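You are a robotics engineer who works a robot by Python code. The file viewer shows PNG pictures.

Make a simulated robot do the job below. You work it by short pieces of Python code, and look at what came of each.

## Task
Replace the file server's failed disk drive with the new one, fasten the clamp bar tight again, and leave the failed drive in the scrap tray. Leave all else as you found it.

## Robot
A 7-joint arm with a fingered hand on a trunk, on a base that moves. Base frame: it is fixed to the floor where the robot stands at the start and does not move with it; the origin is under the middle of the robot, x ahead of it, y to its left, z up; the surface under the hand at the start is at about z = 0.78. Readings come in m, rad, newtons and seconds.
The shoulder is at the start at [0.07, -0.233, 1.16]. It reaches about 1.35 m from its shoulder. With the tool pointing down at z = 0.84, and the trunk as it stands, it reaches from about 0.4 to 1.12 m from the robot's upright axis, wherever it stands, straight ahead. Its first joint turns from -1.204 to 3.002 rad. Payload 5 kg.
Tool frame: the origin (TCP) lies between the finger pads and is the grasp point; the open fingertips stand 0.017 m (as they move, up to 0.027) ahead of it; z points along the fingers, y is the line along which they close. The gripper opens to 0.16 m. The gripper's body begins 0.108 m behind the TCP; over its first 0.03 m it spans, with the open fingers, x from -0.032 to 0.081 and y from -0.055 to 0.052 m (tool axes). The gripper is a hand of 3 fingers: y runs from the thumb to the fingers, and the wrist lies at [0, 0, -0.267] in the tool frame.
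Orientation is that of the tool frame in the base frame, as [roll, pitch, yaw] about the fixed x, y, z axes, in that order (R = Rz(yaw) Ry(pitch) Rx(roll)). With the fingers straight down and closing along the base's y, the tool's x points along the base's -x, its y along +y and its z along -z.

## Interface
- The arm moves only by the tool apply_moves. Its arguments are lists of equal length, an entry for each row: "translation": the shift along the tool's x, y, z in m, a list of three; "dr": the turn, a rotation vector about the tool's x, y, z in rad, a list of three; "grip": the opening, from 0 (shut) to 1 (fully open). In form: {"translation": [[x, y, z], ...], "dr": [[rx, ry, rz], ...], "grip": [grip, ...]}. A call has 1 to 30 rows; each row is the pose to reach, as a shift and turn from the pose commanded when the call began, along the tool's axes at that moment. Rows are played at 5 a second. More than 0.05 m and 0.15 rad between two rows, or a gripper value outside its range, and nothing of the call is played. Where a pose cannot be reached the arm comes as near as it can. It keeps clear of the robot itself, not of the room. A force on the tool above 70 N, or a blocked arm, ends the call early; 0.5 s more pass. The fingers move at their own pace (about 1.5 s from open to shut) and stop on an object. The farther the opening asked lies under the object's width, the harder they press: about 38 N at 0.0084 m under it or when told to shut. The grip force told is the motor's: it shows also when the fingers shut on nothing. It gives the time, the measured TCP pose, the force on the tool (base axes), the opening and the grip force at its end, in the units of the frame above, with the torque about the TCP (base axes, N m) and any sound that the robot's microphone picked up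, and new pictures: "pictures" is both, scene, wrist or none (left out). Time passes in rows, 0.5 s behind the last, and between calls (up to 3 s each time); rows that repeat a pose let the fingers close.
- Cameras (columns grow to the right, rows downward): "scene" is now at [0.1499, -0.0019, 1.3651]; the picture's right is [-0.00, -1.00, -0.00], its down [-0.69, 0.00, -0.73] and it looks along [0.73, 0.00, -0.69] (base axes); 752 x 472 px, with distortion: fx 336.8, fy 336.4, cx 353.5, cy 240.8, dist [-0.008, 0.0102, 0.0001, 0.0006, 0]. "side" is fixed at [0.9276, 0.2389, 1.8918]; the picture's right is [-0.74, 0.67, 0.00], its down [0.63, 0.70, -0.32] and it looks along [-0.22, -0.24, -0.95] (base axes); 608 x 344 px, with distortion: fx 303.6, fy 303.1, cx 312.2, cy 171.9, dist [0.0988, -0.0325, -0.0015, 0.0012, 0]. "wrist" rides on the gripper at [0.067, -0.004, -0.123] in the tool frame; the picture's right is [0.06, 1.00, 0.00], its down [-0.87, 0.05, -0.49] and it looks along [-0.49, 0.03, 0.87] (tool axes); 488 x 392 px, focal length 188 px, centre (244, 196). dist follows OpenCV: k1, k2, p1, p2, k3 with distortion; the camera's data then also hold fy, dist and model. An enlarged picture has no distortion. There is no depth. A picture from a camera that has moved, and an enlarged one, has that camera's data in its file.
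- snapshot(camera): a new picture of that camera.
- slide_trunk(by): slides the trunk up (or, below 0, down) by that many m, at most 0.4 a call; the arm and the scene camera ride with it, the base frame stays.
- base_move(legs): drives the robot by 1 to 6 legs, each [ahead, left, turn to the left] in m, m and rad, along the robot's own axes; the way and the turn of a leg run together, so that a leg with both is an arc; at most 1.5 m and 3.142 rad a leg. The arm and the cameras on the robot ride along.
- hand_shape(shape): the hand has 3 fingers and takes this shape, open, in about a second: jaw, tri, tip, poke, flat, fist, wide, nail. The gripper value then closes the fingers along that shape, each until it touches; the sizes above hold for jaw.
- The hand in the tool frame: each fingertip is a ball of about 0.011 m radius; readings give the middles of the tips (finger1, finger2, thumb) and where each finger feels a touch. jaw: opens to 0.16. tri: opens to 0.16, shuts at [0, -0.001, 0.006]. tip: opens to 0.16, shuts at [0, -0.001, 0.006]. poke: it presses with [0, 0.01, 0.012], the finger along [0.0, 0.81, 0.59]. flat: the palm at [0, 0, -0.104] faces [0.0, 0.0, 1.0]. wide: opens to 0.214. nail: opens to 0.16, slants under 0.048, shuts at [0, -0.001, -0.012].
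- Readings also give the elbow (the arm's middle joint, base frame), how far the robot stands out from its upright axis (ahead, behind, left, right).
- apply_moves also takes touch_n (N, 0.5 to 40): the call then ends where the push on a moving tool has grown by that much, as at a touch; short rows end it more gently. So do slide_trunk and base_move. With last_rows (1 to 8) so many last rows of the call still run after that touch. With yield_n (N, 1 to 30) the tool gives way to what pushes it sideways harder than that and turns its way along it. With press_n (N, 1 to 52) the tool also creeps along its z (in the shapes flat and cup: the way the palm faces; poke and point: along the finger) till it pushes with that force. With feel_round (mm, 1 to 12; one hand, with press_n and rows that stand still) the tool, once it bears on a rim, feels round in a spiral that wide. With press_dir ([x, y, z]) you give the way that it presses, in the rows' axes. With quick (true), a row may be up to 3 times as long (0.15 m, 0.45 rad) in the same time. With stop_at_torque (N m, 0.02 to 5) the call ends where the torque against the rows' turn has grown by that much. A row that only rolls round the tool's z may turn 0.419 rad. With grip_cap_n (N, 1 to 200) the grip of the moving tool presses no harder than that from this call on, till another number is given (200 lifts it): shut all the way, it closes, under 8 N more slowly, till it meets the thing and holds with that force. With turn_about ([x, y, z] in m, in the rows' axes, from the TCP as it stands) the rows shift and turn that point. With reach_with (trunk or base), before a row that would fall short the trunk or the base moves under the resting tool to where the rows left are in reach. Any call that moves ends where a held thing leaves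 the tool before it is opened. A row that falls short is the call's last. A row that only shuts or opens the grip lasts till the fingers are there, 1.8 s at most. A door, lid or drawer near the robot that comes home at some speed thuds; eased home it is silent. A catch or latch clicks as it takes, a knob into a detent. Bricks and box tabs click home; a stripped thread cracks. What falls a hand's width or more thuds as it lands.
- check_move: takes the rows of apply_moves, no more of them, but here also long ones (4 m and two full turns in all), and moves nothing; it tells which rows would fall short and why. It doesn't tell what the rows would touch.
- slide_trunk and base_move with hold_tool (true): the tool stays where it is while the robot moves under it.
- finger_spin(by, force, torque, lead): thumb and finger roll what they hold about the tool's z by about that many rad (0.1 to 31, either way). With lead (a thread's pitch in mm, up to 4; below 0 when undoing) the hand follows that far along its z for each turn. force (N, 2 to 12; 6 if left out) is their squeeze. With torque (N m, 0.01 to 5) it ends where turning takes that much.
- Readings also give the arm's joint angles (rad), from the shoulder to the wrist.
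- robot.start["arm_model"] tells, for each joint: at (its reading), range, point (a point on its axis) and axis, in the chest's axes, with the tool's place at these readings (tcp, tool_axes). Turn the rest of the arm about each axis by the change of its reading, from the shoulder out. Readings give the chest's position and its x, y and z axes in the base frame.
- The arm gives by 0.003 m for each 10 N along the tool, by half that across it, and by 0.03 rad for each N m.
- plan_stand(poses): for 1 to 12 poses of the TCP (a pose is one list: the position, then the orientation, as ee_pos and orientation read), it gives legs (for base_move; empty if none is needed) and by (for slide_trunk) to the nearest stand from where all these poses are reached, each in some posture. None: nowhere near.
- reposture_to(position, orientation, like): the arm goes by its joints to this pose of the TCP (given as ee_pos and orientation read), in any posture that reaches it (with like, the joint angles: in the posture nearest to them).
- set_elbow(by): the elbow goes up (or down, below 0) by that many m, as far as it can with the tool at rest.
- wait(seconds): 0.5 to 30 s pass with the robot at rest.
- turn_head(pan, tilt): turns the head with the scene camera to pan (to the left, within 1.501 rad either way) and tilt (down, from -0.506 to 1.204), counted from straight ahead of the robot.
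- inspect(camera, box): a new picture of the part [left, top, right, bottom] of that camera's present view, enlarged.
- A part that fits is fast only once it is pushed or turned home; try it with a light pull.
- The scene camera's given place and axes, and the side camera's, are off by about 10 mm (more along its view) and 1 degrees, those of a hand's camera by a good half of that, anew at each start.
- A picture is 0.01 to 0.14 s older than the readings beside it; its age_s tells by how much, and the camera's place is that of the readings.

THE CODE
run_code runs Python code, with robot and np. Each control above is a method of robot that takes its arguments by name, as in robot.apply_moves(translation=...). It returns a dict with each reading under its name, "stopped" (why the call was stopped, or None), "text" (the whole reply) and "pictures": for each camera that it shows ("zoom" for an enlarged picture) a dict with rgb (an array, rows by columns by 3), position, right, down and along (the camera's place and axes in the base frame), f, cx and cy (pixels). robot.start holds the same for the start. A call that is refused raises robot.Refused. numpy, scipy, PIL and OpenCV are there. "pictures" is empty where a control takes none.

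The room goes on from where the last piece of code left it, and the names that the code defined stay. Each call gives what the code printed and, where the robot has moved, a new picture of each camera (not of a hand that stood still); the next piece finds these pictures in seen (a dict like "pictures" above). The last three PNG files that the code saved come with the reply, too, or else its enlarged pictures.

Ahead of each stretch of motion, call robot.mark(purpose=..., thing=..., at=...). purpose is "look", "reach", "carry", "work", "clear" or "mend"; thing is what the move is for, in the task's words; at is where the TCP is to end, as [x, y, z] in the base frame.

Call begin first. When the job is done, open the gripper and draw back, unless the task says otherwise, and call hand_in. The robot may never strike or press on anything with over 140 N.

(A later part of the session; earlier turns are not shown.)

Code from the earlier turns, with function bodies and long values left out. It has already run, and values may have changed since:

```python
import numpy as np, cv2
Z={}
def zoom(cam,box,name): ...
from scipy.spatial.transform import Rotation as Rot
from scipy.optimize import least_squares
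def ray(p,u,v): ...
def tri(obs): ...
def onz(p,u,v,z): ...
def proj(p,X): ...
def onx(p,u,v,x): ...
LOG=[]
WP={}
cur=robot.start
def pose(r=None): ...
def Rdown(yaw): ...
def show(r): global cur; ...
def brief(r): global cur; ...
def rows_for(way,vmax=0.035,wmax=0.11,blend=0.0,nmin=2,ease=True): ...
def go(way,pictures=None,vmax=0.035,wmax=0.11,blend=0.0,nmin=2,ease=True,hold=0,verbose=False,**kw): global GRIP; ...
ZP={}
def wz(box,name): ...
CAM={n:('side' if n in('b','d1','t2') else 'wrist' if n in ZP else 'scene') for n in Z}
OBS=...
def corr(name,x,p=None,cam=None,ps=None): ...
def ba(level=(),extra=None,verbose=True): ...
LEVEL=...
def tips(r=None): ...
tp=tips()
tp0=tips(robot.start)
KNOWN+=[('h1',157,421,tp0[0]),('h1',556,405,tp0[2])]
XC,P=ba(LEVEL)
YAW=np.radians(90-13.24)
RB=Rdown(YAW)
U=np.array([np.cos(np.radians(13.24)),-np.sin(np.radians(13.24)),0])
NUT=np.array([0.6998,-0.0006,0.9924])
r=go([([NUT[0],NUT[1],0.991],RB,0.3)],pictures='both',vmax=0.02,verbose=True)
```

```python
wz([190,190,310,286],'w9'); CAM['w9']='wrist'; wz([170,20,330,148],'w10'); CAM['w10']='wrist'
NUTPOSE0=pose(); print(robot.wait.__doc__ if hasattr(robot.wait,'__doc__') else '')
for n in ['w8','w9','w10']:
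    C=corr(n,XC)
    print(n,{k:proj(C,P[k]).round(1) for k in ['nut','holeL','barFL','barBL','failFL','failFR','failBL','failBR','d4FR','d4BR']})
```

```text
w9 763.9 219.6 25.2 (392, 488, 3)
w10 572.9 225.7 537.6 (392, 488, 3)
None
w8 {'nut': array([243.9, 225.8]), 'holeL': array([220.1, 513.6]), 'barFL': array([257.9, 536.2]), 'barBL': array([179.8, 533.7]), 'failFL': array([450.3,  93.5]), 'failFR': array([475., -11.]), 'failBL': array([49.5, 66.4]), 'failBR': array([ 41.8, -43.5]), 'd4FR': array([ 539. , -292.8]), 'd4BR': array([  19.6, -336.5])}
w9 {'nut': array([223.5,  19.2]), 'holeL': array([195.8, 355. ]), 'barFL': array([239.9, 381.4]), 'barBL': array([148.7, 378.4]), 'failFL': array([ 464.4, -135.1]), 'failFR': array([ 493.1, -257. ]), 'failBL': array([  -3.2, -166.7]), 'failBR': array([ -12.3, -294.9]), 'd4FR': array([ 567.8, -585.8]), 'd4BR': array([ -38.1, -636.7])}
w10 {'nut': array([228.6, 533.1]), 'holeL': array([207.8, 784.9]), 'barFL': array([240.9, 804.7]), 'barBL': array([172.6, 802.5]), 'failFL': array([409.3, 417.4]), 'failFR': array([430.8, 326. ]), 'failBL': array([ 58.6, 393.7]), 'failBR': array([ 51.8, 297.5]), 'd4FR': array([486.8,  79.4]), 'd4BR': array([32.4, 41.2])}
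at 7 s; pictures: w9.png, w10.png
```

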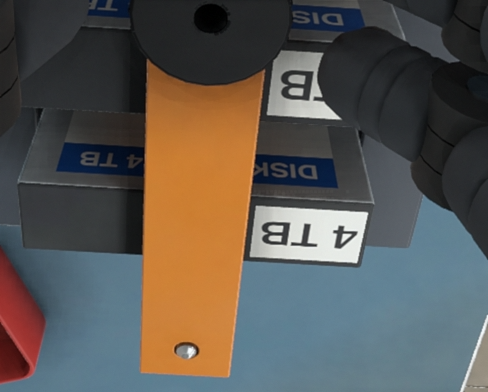

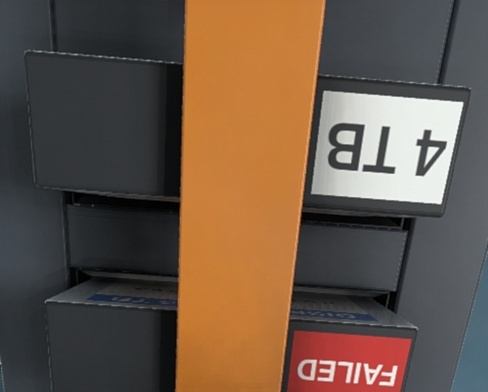

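```python
print(Z['w8']['position'],WP['nut0'][0]['position'],Z['w4']['position'],WP['hover'][0]['position'])
for n in ['w4','w8','w1']:
    p,R=ZP[n]; print(n,R.T@(Z[n]['position']-p),R.T@Z[n]['along'],R.T@Z[n]['right'])
OBS['nut'].append(('w8',233.5,223)); OBS['holeL'].append(('w9',186,351.5)); OBS['barFL'].append(('w9',230,377)); OBS['barBL'].append(('w9',140,374))
OBS['failFL'].append(('w8',438,94)); OBS['failBL'].append(('w8',42,67)); OBS['failFR'].append(('w10',418,327)); OBS['failBR'].append(('w10',45,301))
OBS['d4FR'].append(('w10',472,86)); OBS['d4BR'].append(('w10',24,50))
XC,P=ba(LEVEL)
print(np.linalg.norm(P['failFR']-P['failBR']),np.linalg.norm(P['failFR']-P['failFL']),np.linalg.norm(P['holeL']-P['holeR']))
```

```text
[ 0.6903 -0.0677  1.1139] [ 0.6903 -0.0677  1.1139] [ 0.6861 -0.0631  1.2057] [ 0.6861 -0.0631  1.2057]
w4 [ 0.0679 -0.0034 -0.1238] [-0.4912  0.031   0.8705] [ 0.0624  0.9981 -0.0004]
w8 [ 0.0655 -0.0048 -0.1237] [-0.4924  0.031   0.8699] [ 0.0619  0.9981 -0.0005]
w1 [ 0.0665 -0.0049 -0.1228] [-0.4918  0.031   0.8702] [ 0.0627  0.998  -0.0001]
  big nut w4 [-4.1201 -1.6997]
  big nut w8 [2.8206 0.8466]
  big holeL w9 [5.1973 0.8973]
  big barFL w5 [-2.5725 -2.4617]
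  big barFL w9 [4.7414 1.1622]
  big barBL w5 [-2.7085 -1.1313]
  big barBL w9 [3.8817 1.3275]
  big barBR w1 [ 1.0151 -2.6053]
  big failFL w4 [-5.3069 -0.0953]
  big failFL w8 [2.8483 0.2358]
  big failFR w4 [-3.7804  0.1464]
  big failFR w10 [ 6.3695 -0.0213]
  big failBL w4 [-3.6905 -0.5101]
  big failBR w4 [-4.2226  0.8567]
  big d4FR w3 [-4.2123  1.7251]
  big d4FR w10 [ 6.7213 -1.8696]
  big d4BR w3 [-4.9722  2.9376]
  big srvFR a [-3.2833 -0.6445]
  known w6 [-9.1503  0.935 ]
  known w6 [-6.4145  3.5323]
  known w7 [0.023  1.0078]
  known s4 [-6.739   1.1199]
  known s4 [-7.8368  0.0083]
  known h1 [-0.0156  2.8104]
  known h1 [1.5497 0.3977]
cost 67.07749833356351
[[ 0.0136 -0.0066 -0.0181]
 [-0.0004 -0.0127  0.0012]
 [-0.0012  0.0014 -0.0043]
 [-0.0075 -0.0055 -0.0003]
 [ 0.0048  0.0033 -0.0073]
 [ 0.0145 -0.0018 -0.0006]]
nut [ 0.7007 -0.0014  0.9923] [0.0007 0.0005 0.0009]
holeL [0.7291 0.1229 0.9709] [0.0008 0.0006 0.0009]
holeR [ 0.6708 -0.1251  0.9711] [0.0009 0.0008 0.001 ]
barFL [0.718  0.1366 0.9709] [0.0009 0.0006 0.0009]
barBL [0.7456 0.1317 0.9707] [0.0008 0.0007 0.001 ]
barFR [ 0.6548 -0.1335  0.9712] [0.001  0.0008 0.001 ]
barBR [ 0.6815 -0.1396  0.9712] [0.001  0.0008 0.001 ]
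failFL [ 0.6472 -0.0126  0.9597] [0.001  0.0006 0.001 ]
failFR [ 0.6408 -0.0369  0.9598] [0.0009 0.0006 0.001 ]
failBL [ 0.7445 -0.0351  0.9597] [0.0008 0.0005 0.001 ]
failBR [ 0.7387 -0.0595  0.9598] [0.0008 0.0006 0.001 ]
d4FR [ 0.6293 -0.087   0.9598] [0.001  0.0008 0.001 ]
d4BR [ 0.7271 -0.1096  0.9598] [0.0009 0.0008 0.001 ]
srvFL [0.652  0.1572 0.9072] [0.0014 0.001  0.0014]
srvFR [ 0.5857 -0.1221  0.9071] [0.0011 0.001  0.0013]
srvBR [ 0.7489 -0.1601  0.9074] [0.001  0.001  0.0013]
newFL [ 0.56   -0.2386  0.9428] [0.0021 0.0017 0.0017]
newFR [ 0.5549 -0.2652  0.9429] [0.0021 0.0017 0.0017]
newBL [ 0.6583 -0.264   0.9429] [0.0022 0.0017 0.0017]
newBR [ 0.653  -0.2888  0.9429] [0.0022 0.0018 0.0017]
screwF [ 0.5304 -0.2468  0.7911] [0.0017 0.002  0.0026]
trFL [0.8689 0.3206 0.8235] [0.0027 0.002  0.0031]
trBL [1.0785 0.3499 0.8251] [0.0037 0.0026 0.0044]
trBR [1.1006 0.1861 0.8267] [0.0035 0.0022 0.0044]
0.10046460280196258 0.02512778951897817 0.25474144113168673
at 7 s; pictures: none, as the robot has not moved
```

```python
MOUNT=dict(position=np.array([0.0667,-0.0043,-0.1234]),along=np.array([-0.4918,0.031,0.8702]),right=np.array([0.0623,0.998,-0.0003]))
MOUNT['along']/=np.linalg.norm(MOUNT['along']); MOUNT['right']-=MOUNT['along']*(MOUNT['right']@MOUNT['along']); MOUNT['right']/=np.linalg.norm(MOUNT['right']); MOUNT['down']=np.cross(MOUNT['along'],MOUNT['right'])
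def toolcam(p,x):
    q={k:p[k] for k in('f','cx','cy')}; Q=Rot.from_rotvec(x[15:18]).as_matrix()
    q['position']=MOUNT['position']+x[12:15]
    for k in('right','down','along'): q[k]=Q@MOUNT[k]
    return q
def key(n): return tuple(np.round(Z[n]['position'],4))
def world(q,p,R):
    q=dict(q); q['position']=p+R@q['position']
    for k in('right','down','along'): q[k]=R@q[k]
    return q
def campose(n):
    """tool pose from the picture's camera data, averaged with the reading"""
    p,R=ZP[n]; pc=Z[n]['position']-R@MOUNT['position']; return (p+pc)/2,R
TIPOBS=[('w6',202,129,LOG[1]['fingertips'][0]),('w6',168,288,LOG[1]['fingertips'][1]),('w7',280,160,LOG[1]['fingertips'][2]),
 ('w8',388,162,cur['fingertips'][0]),('w8',367,274,cur['fingertips'][1]),('w8',79,204,cur['fingertips'][2])]
KNOWN=[k for k in KNOWN if CAM[k[0]]!='wrist']
def ba(level=(),extra=None,verbose=True):
    names=list(OBS); X0=[tri([(Z[n],u,v) for n,u,v in OBS[k]])[0] if len(OBS[k])>1 else P[k] for k in names]
    used=sorted({n for k in names for n,_,_ in OBS[k]}|{k[0] for k in KNOWN})
    views=sorted({key(n) for n in used if CAM[n]=='wrist'}); nv=len(views); o=18+6*nv
    def cams(x):
        C={}
        for n in used:
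            if CAM[n]=='wrist':
                j=18+6*views.index(key(n)); p,R=campose(n)
                C[n]=world(toolcam(Z[n],x),p+x[j:j+3],Rot.from_rotvec(x[j+3:j+6]).as_matrix()@R)
            else: C[n]=corr(n,x)
        return C
    def res(x,rep=False):
        C=cams(x); Pp={k:x[o+3*i:o+3+3*i] for i,k in enumerate(names)}; out=[]
        for k in names:
            for n,u,v in OBS[k]:
                e=proj(C[n],Pp[k])-(u,v); sg=0.8+C[n]['f']*0.0006
                out+=list(e/sg)
                if rep and np.abs(e/sg).max()>2: print('  big',k,n,e)
        for n,u,v,X in KNOWN:
            e=proj(C[n],X)-(u,v); sg=1.0+C[n]['f']*0.003; out+=list(e/sg)
            if rep: print('  known',n,e)
        for n,u,v,X in TIPOBS:
            e=proj(toolcam(Z[n],x),X)-(u,v); out+=list(e/(Z[n]['f']*0.005))
            if rep: print('  tip',n,e)
        out+=list(x[0:3]/0.01)+list(x[3:6]/0.012)+list(x[6:9]/0.01)+list(x[9:12]/0.012)+list(x[12:15]/0.004)+list(x[15:18]/0.008)
        for j in range(nv): out+=list(x[18+6*j:21+6*j]/0.0008)+list(x[21+6*j:24+6*j]/0.004)
        for g in level:
            zs=np.array([Pp[k][2] for k in g]); out+=list((zs-zs.mean())/0.0003)
        if extra: out+=list(extra(Pp))
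        return np.array(out)
    s=least_squares(res,np.r_[np.zeros(o),np.ravel(X0)],loss='soft_l1',x_scale=0.01)
    res(s.x,verbose); Pp={k:s.x[o+3*i:o+3+3*i] for i,k in enumerate(names)}
    sd=np.sqrt(np.diag(np.linalg.inv(s.jac.T@s.jac)))
    if verbose:
        print('cost',s.cost); print(s.x[:18].reshape(6,3))
        for j,v in enumerate(views): print('view',np.array(v),s.x[18+6*j:24+6*j])
        for i,k in enumerate(names): print(k,Pp[k],sd[o+3*i:o+3+3*i])
    global CC; CC=cams(s.x)
    return s.x[:18],Pp
XC,P=ba(LEVEL)
print(np.linalg.norm(P['failFR']-P['failBR']),np.linalg.norm(P['failFR']-P['failFL']),np.linalg.norm(P['holeL']-P['holeR']))
print('nut in tool',onz(toolcam(Z['w8'],XC),233.5,223,-0.002))
```

```text
big srvFR a [-3.3976 -0.0261]
  known s4 [-5.4632 -3.7089]
  known s4 [-6.3388 -4.5624]
  known h1 [2.3204 1.6122]
  known h1 [ 2.4056 -2.3037]
  tip w6 [-2.5315 -4.3307]
  tip w6 [-0.4209  1.01  ]
  tip w7 [-1.272  -1.0551]
  tip w8 [1.8015 0.7101]
  tip w8 [ 0.3148 -0.5537]
  tip w8 [1.6887 0.1301]
cost 22.32112409052386
[[ 0.0128 -0.0067 -0.0155]
 [ 0.0029 -0.0063  0.0004]
 [-0.0014  0.0037 -0.0024]
 [-0.0075 -0.0066  0.0002]
 [ 0.0042  0.0031 -0.0061]
 [ 0.0084  0.0011  0.001 ]]
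view [0.61   0.1482 1.2572] [ 0.0002 -0.      0.0006 -0.0003  0.0009 -0.0003]
view [ 0.6861 -0.0631  1.2057] [ 0.0009 -0.0004 -0.0009  0.0001 -0.0023 -0.0003]
view [ 0.6903 -0.0677  1.1139] [-0.0007  0.0007  0.0006  0.0003  0.0004 -0.    ]
nut [ 0.7001 -0.0004  0.99  ] [0.0009 0.0008 0.0013]
holeL [0.7294 0.1244 0.968 ] [0.001  0.0008 0.0013]
holeR [ 0.6708 -0.1248  0.968 ] [0.0012 0.0012 0.0013]
barFL [0.7181 0.1383 0.968 ] [0.001  0.0009 0.0013]
barBL [0.7457 0.1331 0.9678] [0.001  0.0009 0.0013]
barFR [ 0.6546 -0.1332  0.968 ] [0.0012 0.0012 0.0013]
barBR [ 0.6815 -0.1394  0.968 ] [0.0013 0.0013 0.0013]
failFL [ 0.6458 -0.0117  0.9572] [0.0009 0.0009 0.0013]
failFR [ 0.64   -0.0361  0.9571] [0.001  0.0009 0.0013]
failBL [ 0.7437 -0.0345  0.9571] [0.001  0.0009 0.0014]
failBR [ 0.7377 -0.059   0.9572] [0.0011 0.0009 0.0014]
d4FR [ 0.6282 -0.0867  0.9572] [0.0011 0.0011 0.0013]
d4BR [ 0.7259 -0.1095  0.9571] [0.0012 0.0011 0.0014]
srvFL [0.652  0.1595 0.9031] [0.0015 0.0011 0.0017]
srvFR [ 0.585  -0.1219  0.9031] [0.0014 0.0014 0.0017]
srvBR [ 0.7491 -0.1603  0.9031] [0.0015 0.0015 0.0017]
newFL [ 0.5594 -0.2394  0.9391] [0.0021 0.002  0.0018]
newFR [ 0.5541 -0.2661  0.9391] [0.0022 0.0021 0.0018]
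newBL [ 0.6577 -0.2647  0.9391] [0.0022 0.0021 0.0018]
newBR [ 0.6524 -0.2896  0.9392] [0.0023 0.0022 0.0018]
screwF [ 0.5285 -0.247   0.786 ] [0.002  0.0023 0.0028]
trFL [0.8695 0.3236 0.8195] [0.0027 0.0022 0.0031]
trBL [1.0805 0.3532 0.8197] [0.004  0.0029 0.004 ]
trBR [1.103  0.1882 0.8205] [0.0037 0.0025 0.004 ]
0.10035134255120336 0.025121472197059035 0.25598760818710675
nut in tool [ 0.0009  0.0005 -0.002 ]
at 7 s; pictures: none, as the robot has not moved
```

```python
robot.mark(purpose='work',thing='clamp bar nut',at=[0.700,-0.001,0.990])
r=show(robot.apply_moves(translation=[[0,0,0]]*3,dr=[[0,0,0]]*3,grip=[0,0,0],pictures='wrist')); GRIP=0
WP['nutgrip0']=(r['pictures']['wrist'],pose(r))
for a in (0.05,0.05,0.07):
    r=brief(robot.apply_moves(translation=[[0,0,0]],dr=[[0,0,-a]],grip=[0]))
    print(r['fingertips'])
wz([175,130,315,242],'w11')
```

```text
t: 8.7
ee_pos: [0.7008, -0.0026, 0.9905]
orientation: [-3.139, 0.004, -1.796]
force: [-0.1, -0.9, 0.5]
mean force: [-0.02, -0.37, 0.13]
moment: [-0.01, 0.05, -0.04]
finger_gap: 0.0228
gripper_force: 26.9
shape: tip
fingertips: [[0.0154, 0.0177, 0.006], [-0.0156, 0.0187, 0.0065], [0.0002, -0.0241, 0.0045]]
touch: [[0.011, 0.0118, 0.0058], [-0.0118, 0.0115, 0.0055], [-0.0011, -0.0149, 0.0039]]
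joint angles: [2.342, 0.258, -2.21, 1.901, -0.949, 0.571, 0.237]
elbow: [0.4836, -0.351, 1.5243]
joints allow a turn about the tool's z of: [2.793, -3.316]
trunk travel left (down, up): [-0.55, 0.39]
robot x, y, heading: [0.0017, 0.0003, 0.001]
stands out: [0.78, 0.28, 0.28, 0.439]
chest position: [0.0059, -0.0024, 1.1582]
chest axes: [[1.0, 0.0, -0.0045], [0.0, 1.0, 0.0024], [0.0045, -0.0024, 1.0]]
head pan, tilt: [0.0, 0.754]
t 9.2 pos [0.7007, -0.0027, 0.9905] ori [3.14, 0.005, -1.755] F [0.3, 0.3, 0.6] M [0.0, -0.01, -0.07] gap 0.0224 gf 27.1 stop None
[[0.0154, 0.0177, 0.006], [-0.0156, 0.0187, 0.0065], [0.0002, -0.0241, 0.0045]]
t 9.6 pos [0.7008, -0.0027, 0.9905] ori [3.139, 0.007, -1.702] F [-0.3, 0.4, 0.6] M [-0.01, 0.04, -0.01] gap 0.0224 gf 26.7 stop None
[[0.015, 0.0171, 0.0066], [-0.0156, 0.0187, 0.0065], [0.0002, -0.0241, 0.0045]]
t 10.0 pos [0.7009, -0.0027, 0.9905] ori [-3.14, 0.009, -1.631] F [-0.1, -0.6, 1.6] M [0.02, 0.03, -0.04] gap 0.0224 gf 26.4 stop None
[[0.015, 0.0171, 0.0066], [-0.0156, 0.0187, 0.0065], [0.0002, -0.0241, 0.0045]]
w11 654.8 240.5 230.9 (392, 488, 3)
at 10 s; pictures: scene, wrist, side, w11.png
```

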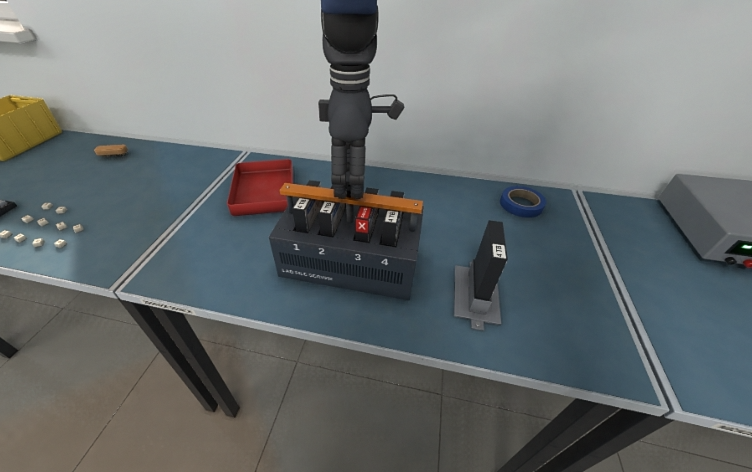

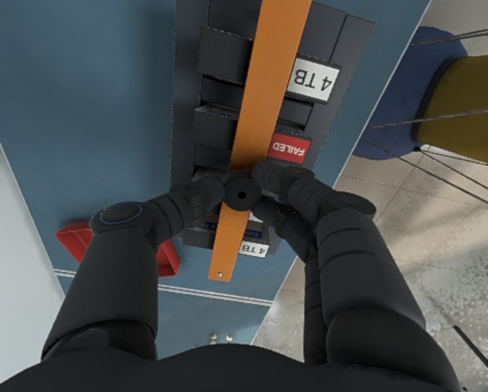

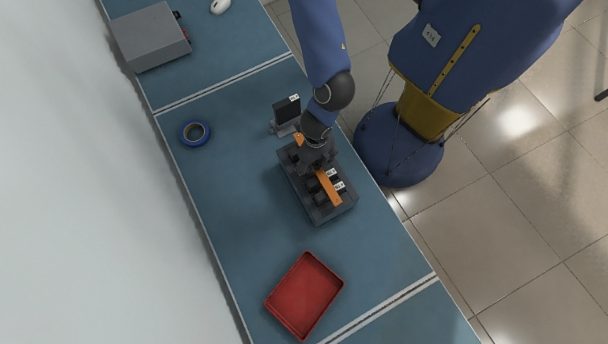

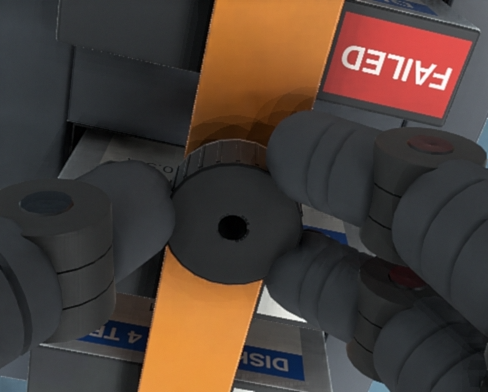

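```python
r=show(robot.finger_spin(by=-12.6,lead=-1.0,force=6))
wz([175,130,315,242],'w12'); zoom('scene',[290,140,415,218],'s6')
```

```text
t: 77.6
ee_pos: [0.6995, -0.0002, 0.9915]
orientation: [-3.134, 0.006, -1.586]
force: [-0.2, -0.4, -0.5]
mean force: [-0.24, 0.23, 0.68]
moment: [0.0, 0.0, 0.02]
finger_gap: 0.0341
gripper_force: 0.0
shape: tip
fingertips: [[0.0147, 0.0276, 0.0064], [-0.0147, 0.0274, 0.0056], [0.0002, -0.0276, 0.0049]]
joint angles: [2.025, 0.382, -1.759, 1.857, -1.431, 0.387, -0.091]
elbow: [0.552, -0.4083, 1.3888]
trunk travel left (down, up): [-0.549, 0.391]
robot x, y, heading: [0.0017, 0.0003, 0.001]
stands out: [0.781, 0.28, 0.28, 0.491]
chest position: [0.0061, -0.0026, 1.1582]
chest axes: [[1.0, 0.0, -0.0047], [0.0, 1.0, 0.0026], [0.0047, -0.0026, 1.0]]
head pan, tilt: [0.0, 0.754]
fingers rolled: -12.601
strokes: 8
w12 654.8 240.5 230.9 (392, 488, 3)
s6 2024.2 382.0 608.0 (472, 752, 3)
at 78 s; pictures: scene, wrist, side, w12.png, s6.png
```

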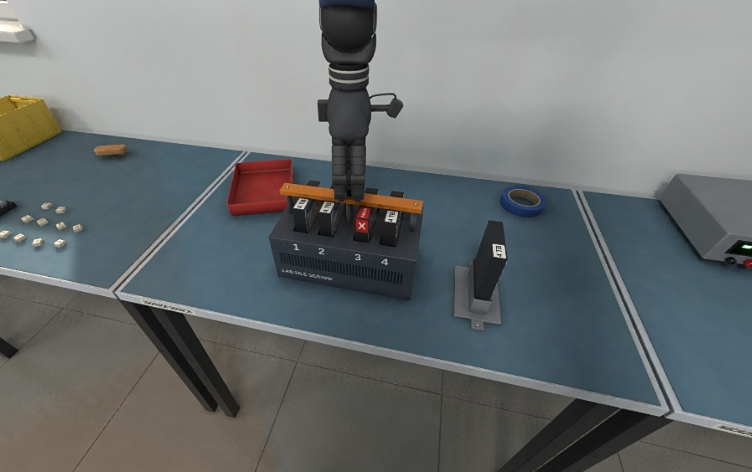

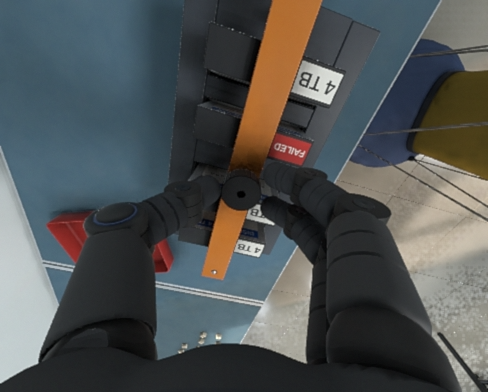

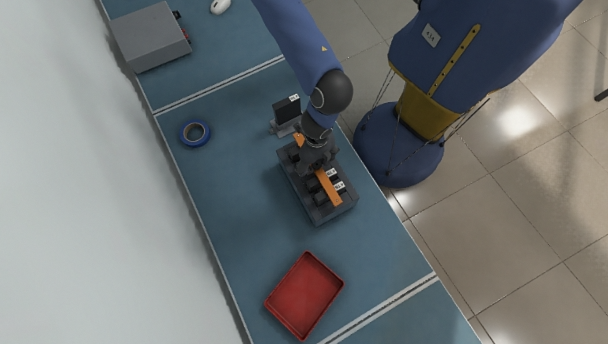

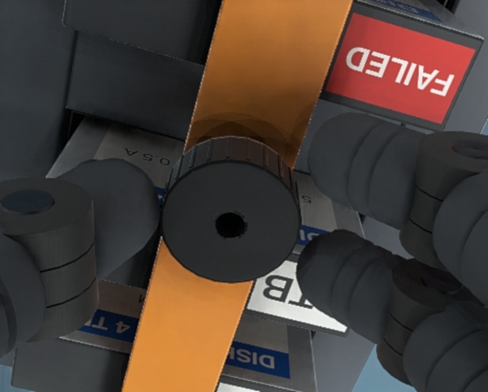

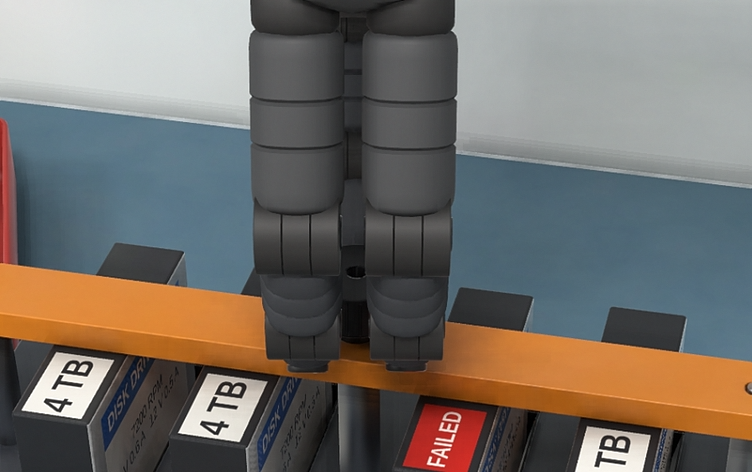

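```python
r=show(robot.finger_spin(by=-31,lead=-1.0,force=6))
wz([175,130,315,242],'w13'); zoom('scene',[290,140,415,218],'s7')
```

```text
t: 135.8
ee_pos: [0.7007, 0.0003, 0.9999]
orientation: [3.141, -0.016, 1.034]
force: [-0.4, -1.1, -0.5]
moment: [0.0, 0.01, -0.02]
finger_gap: 0.02
gripper_force: 4.2
shape: tip
fingertips: [[0.0154, 0.0178, 0.0066], [-0.0153, 0.0191, 0.0063], [-0.0002, -0.0246, 0.0051]]
touch: [[0.009, 0.011, 0.0073], [-0.0085, 0.0128, 0.0059], [-0.0013, -0.0151, 0.0052]]
joint angles: [2.187, 0.346, -1.965, 1.878, -1.218, 0.485, -2.667]
elbow: [0.5202, -0.3902, 1.4571]
trunk travel left (down, up): [-0.549, 0.391]
robot x, y, heading: [0.0017, 0.0003, 0.001]
stands out: [0.773, 0.28, 0.28, 0.48]
chest position: [0.0057, -0.0029, 1.1583]
chest axes: [[1.0, 0.0, -0.0046], [0.0, 1.0, 0.0025], [0.0046, -0.0025, 1.0]]
head pan, tilt: [0.0, 0.754]
fingers rolled: -15.184
strokes: 6
stopped: it has come off its thread and is still held
w13 654.8 240.5 230.9 (392, 488, 3)
s7 2024.2 382.0 608.0 (472, 752, 3)
at 136 s; pictures: scene, wrist, side, w13.png, s7.png
```

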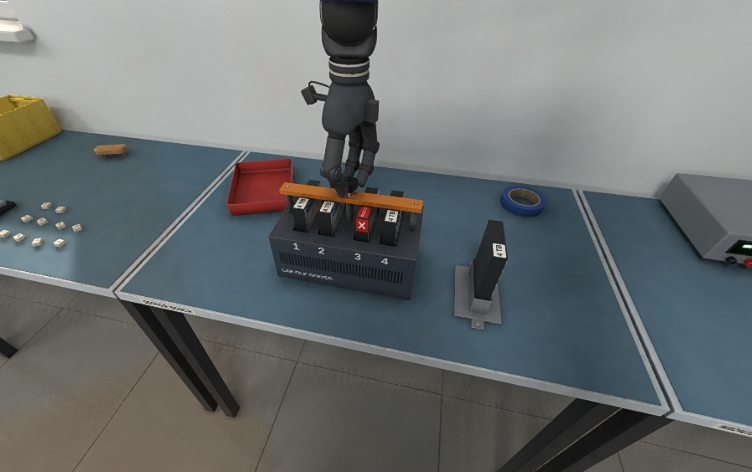

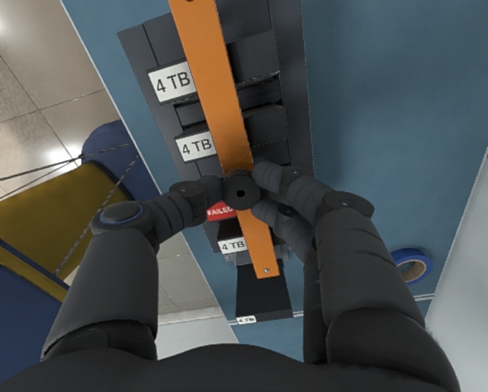

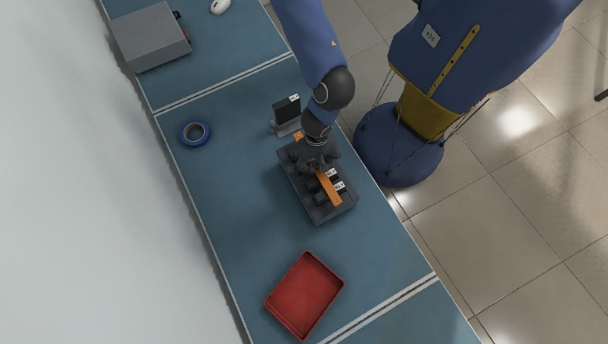

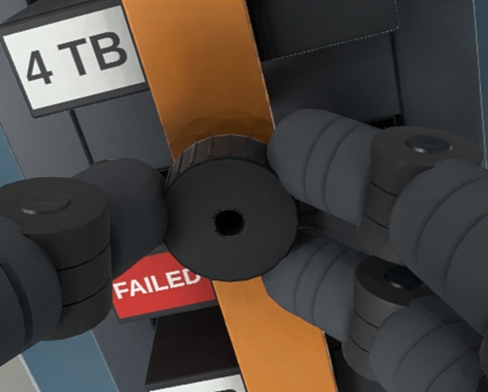

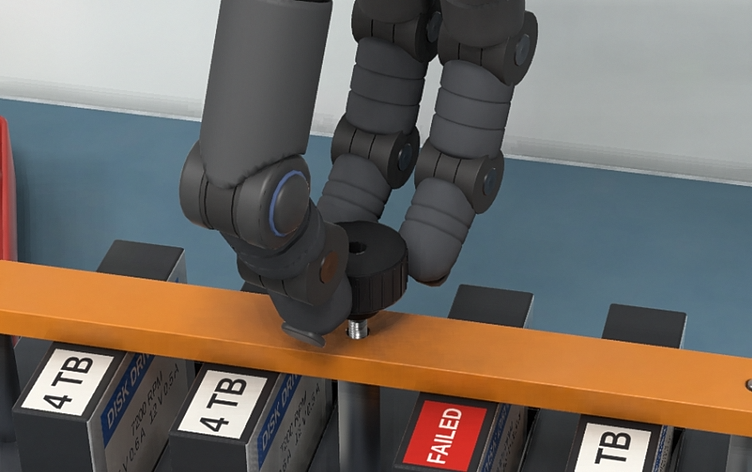

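```python
NUTOFF=pose(); print(NUTOFF[0], 'nut in tool',onz(toolcam(Z['w13'],XC),229,222,0.0))
NT=np.array([0.722,0.275])
robot.mark(purpose='carry',thing='clamp bar nut',at=[NT[0],NT[1],0.802])
p,R=pose(); GRIP=0.0
way=[(p+[0,0,0.045],Rdown(4.17),0),([0.718,0.225,1.04],Rdown(3.25),0),([NT[0],NT[1],0.94],Rdown(2.85),0),([NT[0],NT[1],0.818],Rdown(2.76),0)]
rows=rows_for(way,blend=0.8); print(len(rows['grip']),robot.check_move(**rows)['text'])
r=go(way,blend=0.8,grip_cap_n=12,pictures='both',verbose=True)
WP['nutdown']=(r['pictures']['wrist'],pose(r))
wz([175,130,315,242],'w14'); zoom('scene',[150,170,275,270],'s8')
```

```text
[0.7007 0.0003 0.9999] nut in tool [ 0.     -0.0005  0.    ]
19 every row is in reach
fingertips at the last pose, as now bent (base frame): [[0.73, 0.252, 0.811], [0.702, 0.262, 0.812], [0.732, 0.297, 0.813]]
t: 140.3
ee_pos: [0.7232, 0.2748, 0.8192]
orientation: [3.141, -0.007, -0.38]
force: [0.6, -0.8, 0.4]
moment: [0.02, -0.01, 0.0]
finger_gap: 0.0211
gripper_force: 11.9
shape: tip
fingertips: [[0.0158, 0.0173, 0.0059], [-0.0151, 0.0182, 0.0057], [0.0004, -0.024, 0.0045]]
touch: [[0.0095, 0.0103, 0.0057], [-0.0096, 0.0131, 0.0058], [-0.0012, -0.0145, 0.0039]]
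joint angles: [1.899, -0.148, -1.976, 1.44, -1.164, 0.372, -1.162]
elbow: [0.5957, -0.1131, 1.3226]
joints allow a turn about the tool's z of: [4.189, -2.094]
trunk travel left (down, up): [-0.549, 0.391]
robot x, y, heading: [0.0017, 0.0003, 0.001]
stands out: [0.811, 0.28, 0.353, 0.312]
chest position: [0.0075, -0.0008, 1.157]
chest axes: [[1.0, 0.0, -0.005], [0.0, 1.0, 0.0004], [0.005, -0.0004, 1.0]]
head pan, tilt: [0.0, 0.754]
w14 654.8 240.5 230.9 (392, 488, 3)
s8 1583.6 1040.3 333.9 (472, 752, 3)
at 140 s; pictures: scene, wrist, side, w14.png, s8.png
```

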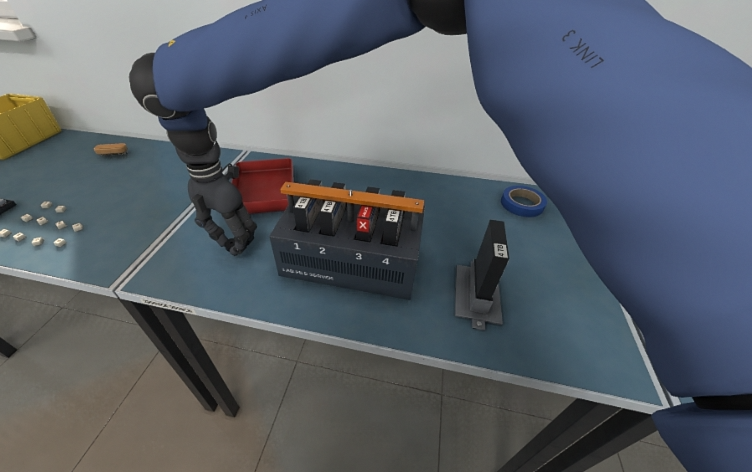

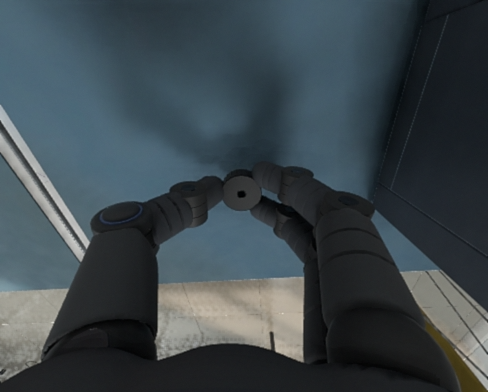

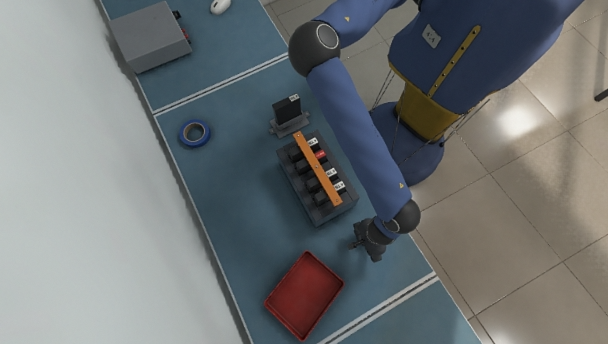

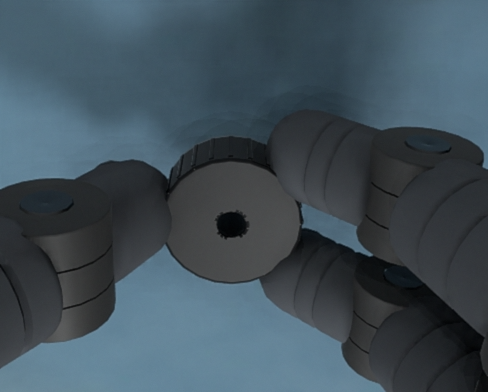

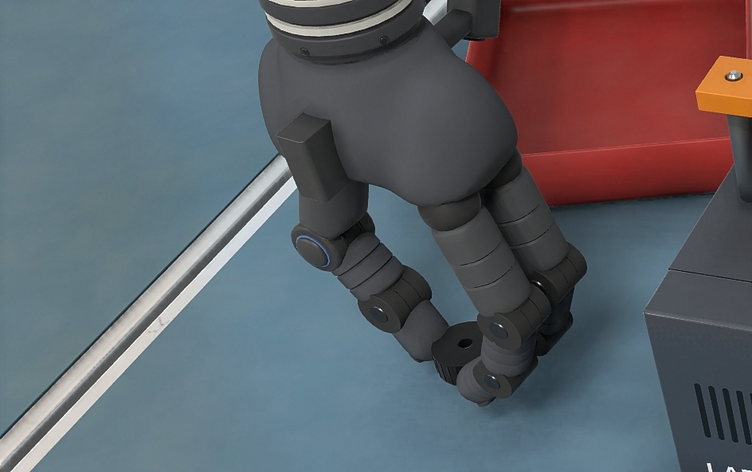

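```python
p,R=pose()
r=go([([p[0],p[1],0.794],R,0)],vmax=0.003,ease=False,touch_n=2.5,verbose=True)
zoom('scene',[275,160,430,257],'s9')
```

```text
t: 142.4
ee_pos: [0.7223, 0.2743, 0.8022]
orientation: [3.141, -0.007, -0.38]
force: [0.6, -0.3, 1.4]
moment: [0.01, 0.02, 0.0]
finger_gap: 0.0212
gripper_force: 12.0
shape: tip
fingertips: [[0.0158, 0.0173, 0.0059], [-0.0151, 0.0182, 0.0057], [0.0004, -0.024, 0.0045]]
touch: [[0.0108, 0.0116, 0.0052], [-0.0092, 0.0121, 0.0067], [-0.0011, -0.0148, 0.0045]]
joint angles: [1.88, -0.15, -1.986, 1.44, -1.154, 0.353, -1.161]
elbow: [0.5981, -0.1163, 1.3112]
joints allow a turn about the tool's z of: [4.189, -2.094]
trunk travel left (down, up): [-0.547, 0.393]
robot x, y, heading: [0.0017, 0.0003, 0.001]
stands out: [0.811, 0.28, 0.352, 0.312]
chest position: [0.0074, -0.0008, 1.157]
chest axes: [[1.0, 0.0, -0.0049], [0.0, 1.0, 0.0004], [0.0049, -0.0004, 1.0]]
head pan, tilt: [0.0, 0.754]
stopped in row 8: the force on the tool changed by as much as was asked; the commanded pose now lies on the row's line, as far along as the tool got
s9 1632.7 381.0 392.6 (472, 752, 3)
at 142 s; pictures: scene, wrist, side, s9.png
```

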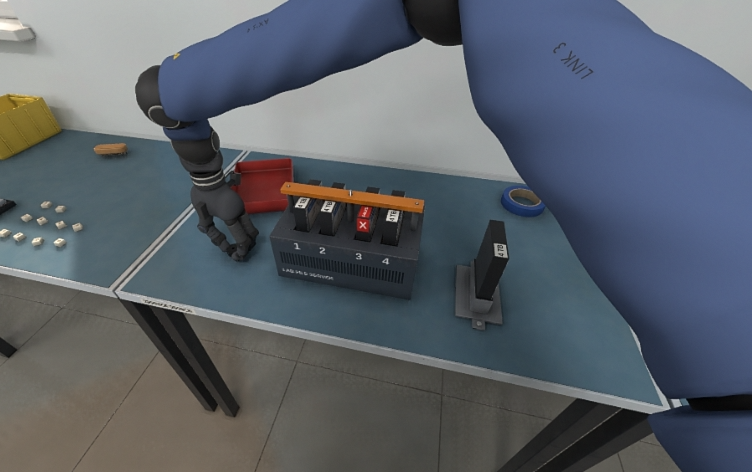

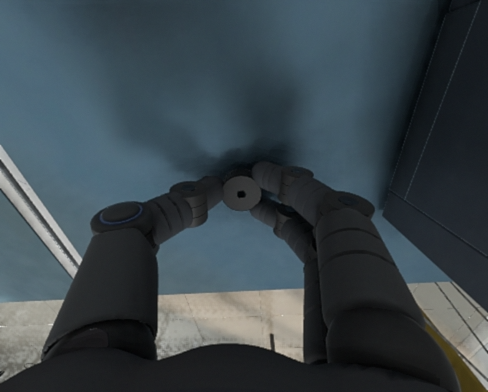

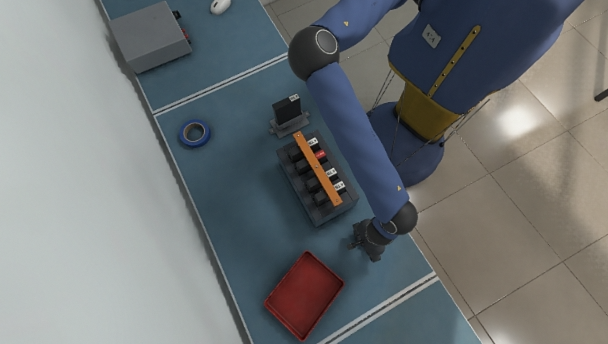

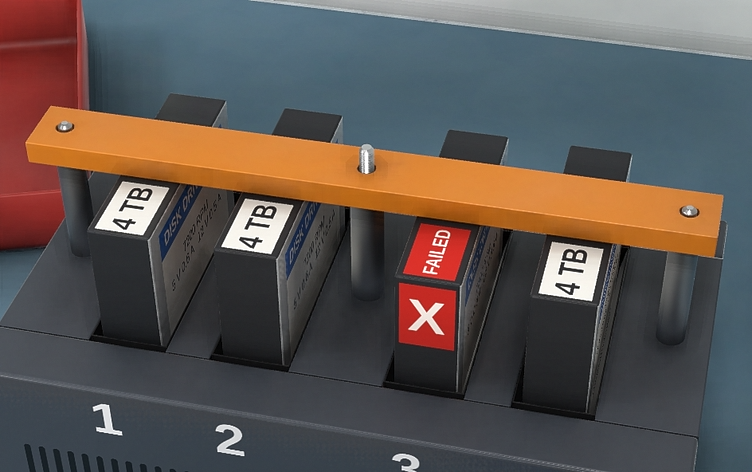

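```python
NUTSET=pose(); wz([175,130,315,242],'w15')
robot.mark(purpose='clear',thing='clamp bar nut',at=[0.722,0.274,0.85])
r=brief(robot.apply_moves(translation=[[0,0,0]],dr=[[0,0,0]],grip=[0.3])); GRIP=0.3
STUD=np.array([0.7002,-0.0005])
robot.mark(purpose='reach',thing='clamp bar',at=[STUD[0],STUD[1],0.972])
p,R=pose()
way=[(p+[0,0,0.05],R,0.3),([0.72,0.26,1.0],Rdown(2.3),0.3),([0.705,0.12,1.05],Rdown(1.7),0.3),([STUD[0],STUD[1],1.035],RB,0.3),([STUD[0],STUD[1],0.995],RB,0.3)]
r=go(way,blend=0.8,pictures='both',verbose=True,hold=1)
WP['bar0']=(r['pictures']['wrist'],pose(r))
wz([175,130,315,242],'w16'); wz([190,190,310,286],'w17'); zoom('scene',[190,210,315,288],'s10')
```

```text
w15 654.8 240.5 230.9 (392, 488, 3)
t 143.6 pos [0.7223, 0.2743, 0.8019] ori [3.141, -0.007, -0.38] F [-0.4, 0.2, 0.0] M [0.05, -0.01, 0.01] gap 0.0474 gf 0.0 stop None
t: 148.1
ee_pos: [0.6996, -0.0003, 0.9943]
orientation: [3.136, 0.002, -1.804]
force: [-0.6, -0.5, 0.0]
moment: [0.03, 0.03, 0.0]
finger_gap: 0.0478
gripper_force: 0.1
shape: tip
fingertips: [[0.0149, 0.0355, 0.0073], [-0.0145, 0.0348, 0.0058], [-0.0004, -0.036, 0.0055]]
joint angles: [2.21, 0.326, -2.012, 1.871, -1.183, 0.511, 0.171]
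elbow: [0.5118, -0.3809, 1.4691]
joints allow a turn about the tool's z of: [2.793, -3.316]
trunk travel left (down, up): [-0.547, 0.393]
robot x, y, heading: [0.0017, 0.0003, 0.001]
stands out: [0.787, 0.28, 0.28, 0.471]
chest position: [0.0048, -0.0033, 1.1561]
chest axes: [[1.0, 0.0, -0.0045], [0.0, 1.0, 0.0025], [0.0045, -0.0025, 1.0]]
head pan, tilt: [0.0, 0.754]
w16 654.8 240.5 230.9 (392, 488, 3)
w17 763.9 219.6 25.2 (392, 488, 3)
s10 2020.1 982.8 186.6 (472, 752, 3)
at 148 s; pictures: scene, wrist, side, w16.png, w17.png, s10.png
```

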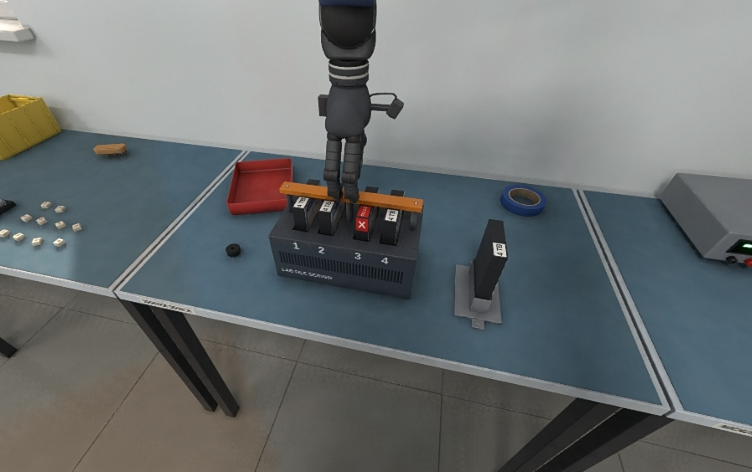

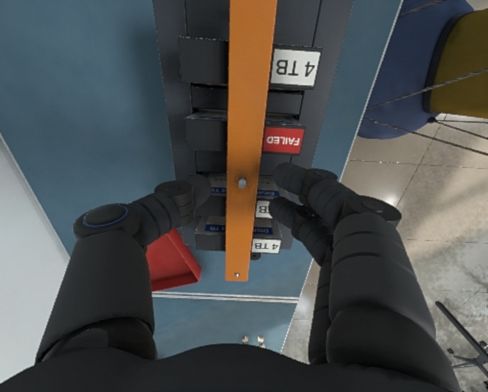

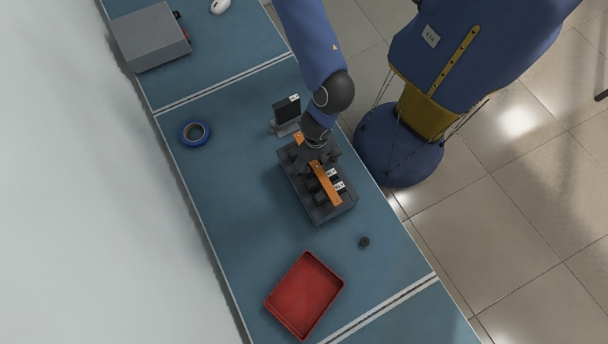

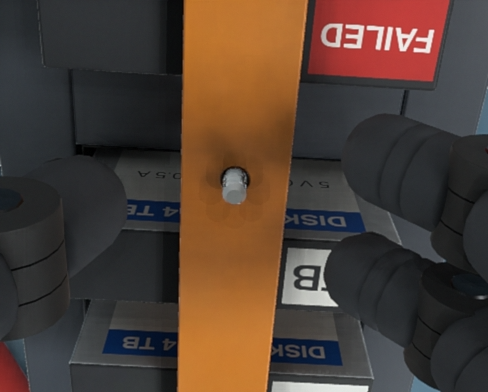

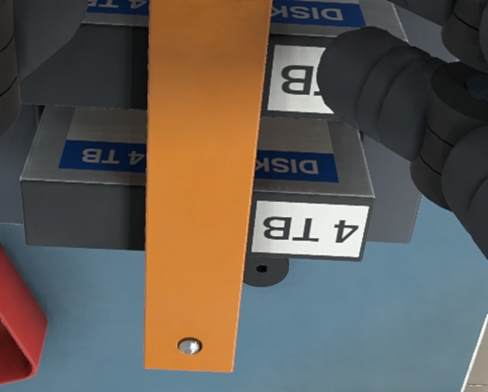

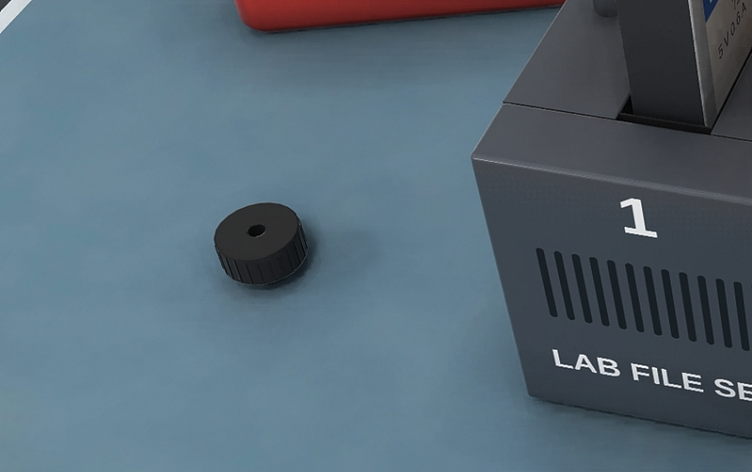

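```python
for n in ['w13','w16','w17','w14']: CAM[n]='wrist'
CAM['s10']='scene';CAM['s9']='scene'
OBS['holeC']=[('w16',234.5,180),('s9',366,168)]
OBS['holeL']+=[('w17',190,346),('s9',64,128)]; OBS['holeR']+=[('s9',689,212)]
OBS['barFL'].append(('w17',233,372)); OBS['barBL'].append(('w17',145,369))
OBS['failFL'].append(('w16',436,91)); OBS['failBL'].append(('w16',44,66))
OBS['nutT']=[('s10',256,230),('w17',261.5,268.5),('w15',231.5,224)]; CAM['w15']='wrist'
LEVEL[0].append('holeC')
def EX(P):
    o=list((P['holeC']-(P['holeL']+P['holeR'])/2)/0.0004)+list((P['holeC'][:2]-P['nut'][:2])/0.0004)
    o+=[(P['nutT'][2]-0.802)/0.001,(P['nut'][2]-P['holeC'][2]-0.022)/0.0005]
    return o
XC,P=ba(LEVEL,EX)
zt=cur['ee_pos'][2]-P['holeC'][2]
print(zt,onz(toolcam(Z['w16'],XC),234.5,180,zt),onz(toolcam(Z['w17'],XC),190,346,zt),onz(toolcam(Z['w16'],XC),182.5,0,zt),onz(toolcam(Z['w16'],XC),308,0,zt))
d=P['holeL']-P['holeR']; print(np.degrees(np.arctan2(d[0],d[1])),np.linalg.norm(d))
```

```text
big srvFR a [-3.501   0.0403]
  known s4 [-4.8906 -3.0308]
  known s4 [-5.8659 -3.902 ]
  known h1 [2.0529 2.0339]
  known h1 [ 2.6858 -1.9222]
  tip w6 [-2.155  -4.3406]
  tip w6 [-0.0362  1.382 ]
  tip w7 [-1.8082 -0.9805]
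  tip w8 [1.9893 0.7088]
  tip w8 [ 0.5131 -0.3033]
  tip w8 [1.3447 0.1909]
cost 25.000258696758713
[[ 0.0135 -0.0061 -0.0153]
 [ 0.0025 -0.0058 -0.0003]
 [-0.0016  0.0039 -0.0035]
 [-0.008  -0.0064 -0.0005]
 [ 0.004   0.0033 -0.0059]
 [ 0.0097  0.0016  0.0015]]
view [0.61   0.1482 1.2572] [ 0.0001  0.      0.0007  0.0002  0.001  -0.0006]
view [ 0.6861 -0.0631  1.2057] [ 0.0006 -0.0002 -0.0005  0.0005 -0.0012 -0.0005]
view [ 0.6897 -0.0678  1.1176] [ 0.0002 -0.0004 -0.0007 -0.001  -0.0024  0.0009]
view [ 0.6903 -0.0677  1.1139] [-0.001   0.0009  0.0011  0.0006  0.0012 -0.0004]
view [0.7856 0.2527 0.9258] [-0.0001  0.0001  0.      0.      0.     -0.    ]
nut [ 0.6998 -0.0001  0.9904] [0.0007 0.0006 0.0009]
holeL [0.7292 0.1244 0.9683] [0.0007 0.0006 0.0009]
holeR [ 0.6704 -0.1244  0.9684] [0.001 0.001 0.001]
barFL [0.718  0.1383 0.9685] [0.0007 0.0007 0.0009]
barBL [0.7453 0.133  0.9682] [0.0007 0.0007 0.0009]
barFR [ 0.6543 -0.1329  0.9684] [0.0011 0.001  0.001 ]
barBR [ 0.6812 -0.139   0.9684] [0.0011 0.001  0.001 ]
failFL [ 0.6455 -0.0114  0.9578] [0.0007 0.0007 0.001 ]
failFR [ 0.6398 -0.0359  0.9577] [0.0008 0.0008 0.001 ]
failBL [ 0.7433 -0.0344  0.9576] [0.0008 0.0007 0.001 ]
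failBR [ 0.7373 -0.0588  0.9577] [0.0009 0.0008 0.001 ]
d4FR [ 0.6279 -0.0863  0.9577] [0.0009 0.0009 0.001 ]
d4BR [ 0.7254 -0.1092  0.9577] [0.001  0.0009 0.001 ]
srvFL [0.6519 0.1594 0.9037] [0.0013 0.001  0.0013]
srvFR [ 0.5848 -0.1215  0.9037] [0.0012 0.0012 0.0013]
srvBR [ 0.7486 -0.16    0.9037] [0.0013 0.0012 0.0013]
newFL [ 0.5591 -0.2388  0.9398] [0.0019 0.0016 0.0015]
newFR [ 0.5539 -0.2655  0.9398] [0.002  0.0017 0.0015]
newBL [ 0.6573 -0.2641  0.9398] [0.0021 0.0017 0.0015]
newBR [ 0.6519 -0.289   0.9398] [0.0021 0.0018 0.0015]
screwF [ 0.5282 -0.2464  0.787 ] [0.0018 0.0018 0.0022]
trFL [0.8692 0.3231 0.8199] [0.0025 0.0018 0.0025]
trBL [1.0799 0.3525 0.8201] [0.0037 0.0024 0.0033]
trBR [1.1022 0.1878 0.8209] [0.0034 0.0021 0.0033]
holeC [ 0.6999 -0.      0.9684] [0.0007 0.0007 0.0009]
nutT [0.7221 0.2738 0.8021] [0.0009 0.0008 0.0009]
0.0259337849108624 [-0.0016  0.0004  0.0259] [-0.1296  0.0007  0.0259] [ 0.0425 -0.0139  0.0259] [0.0443 0.0145 0.0259]
13.276352702173936 0.25567709935633787
at 148 s; pictures: none, as the robot has not moved
```

```python
p,R=pose()
r=go([([0.7000,0.0002,0.9720],RB,0.27)],vmax=0.005,ease=False,touch_n=4)
r=show(robot.apply_moves(translation=[[0,0,0]]*2,dr=[[0,0,0]]*2,grip=[0,0],grip_cap_n=25,pictures='wrist')); GRIP=0
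BARGRIP=pose(); WP['bargrip']=(r['pictures']['wrist'],pose(r))
wz([175,130,315,242],'w18'); wz([190,215,290,295],'w19'); zoom('scene',[290,160,415,238],'s11')
```

```text
t 149.5 pos [0.7007, -0.0004, 0.9716] ori [-3.14, 0.003, -1.803] F [-0.1, 1.0, -0.6] M [0.01, 0.03, -0.01] gap 0.0437 gf 0.1 stop None
t: 151.0
ee_pos: [0.7005, -0.0005, 0.9716]
orientation: [-3.14, 0.003, -1.803]
force: [0.0, 0.1, 0.2]
mean force: [-0.15, 0.37, 0.01]
moment: [-0.02, -0.01, 0.04]
finger_gap: 0.023
gripper_force: 24.5
shape: tip
fingertips: [[0.0151, 0.0227, 0.0062], [-0.0156, 0.0227, 0.0063], [0.0004, -0.0214, 0.0056]]
touch: [[0.015, 0.0151, 0.0058], [-0.0146, 0.0144, 0.0062], [0.0001, -0.0131, 0.0049]]
joint angles: [2.182, 0.326, -2.016, 1.883, -1.171, 0.471, 0.185]
elbow: [0.522, -0.3799, 1.4545]
joints allow a turn about the tool's z of: [2.793, -3.316]
trunk travel left (down, up): [-0.547, 0.393]
robot x, y, heading: [0.0017, 0.0003, 0.001]
stands out: [0.779, 0.28, 0.28, 0.471]
chest position: [0.0049, -0.0032, 1.1561]
chest axes: [[1.0, 0.0, -0.0046], [0.0, 1.0, 0.0025], [0.0046, -0.0025, 1.0]]
head pan, tilt: [0.0, 0.754]
w18 654.8 240.5 230.9 (392, 488, 3)
w19 916.7 263.5 -91.9 (392, 488, 3)
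s11 2025.5 382.2 487.6 (472, 752, 3)
at 151 s; pictures: scene, wrist, side, w18.png, w19.png, s11.png
```

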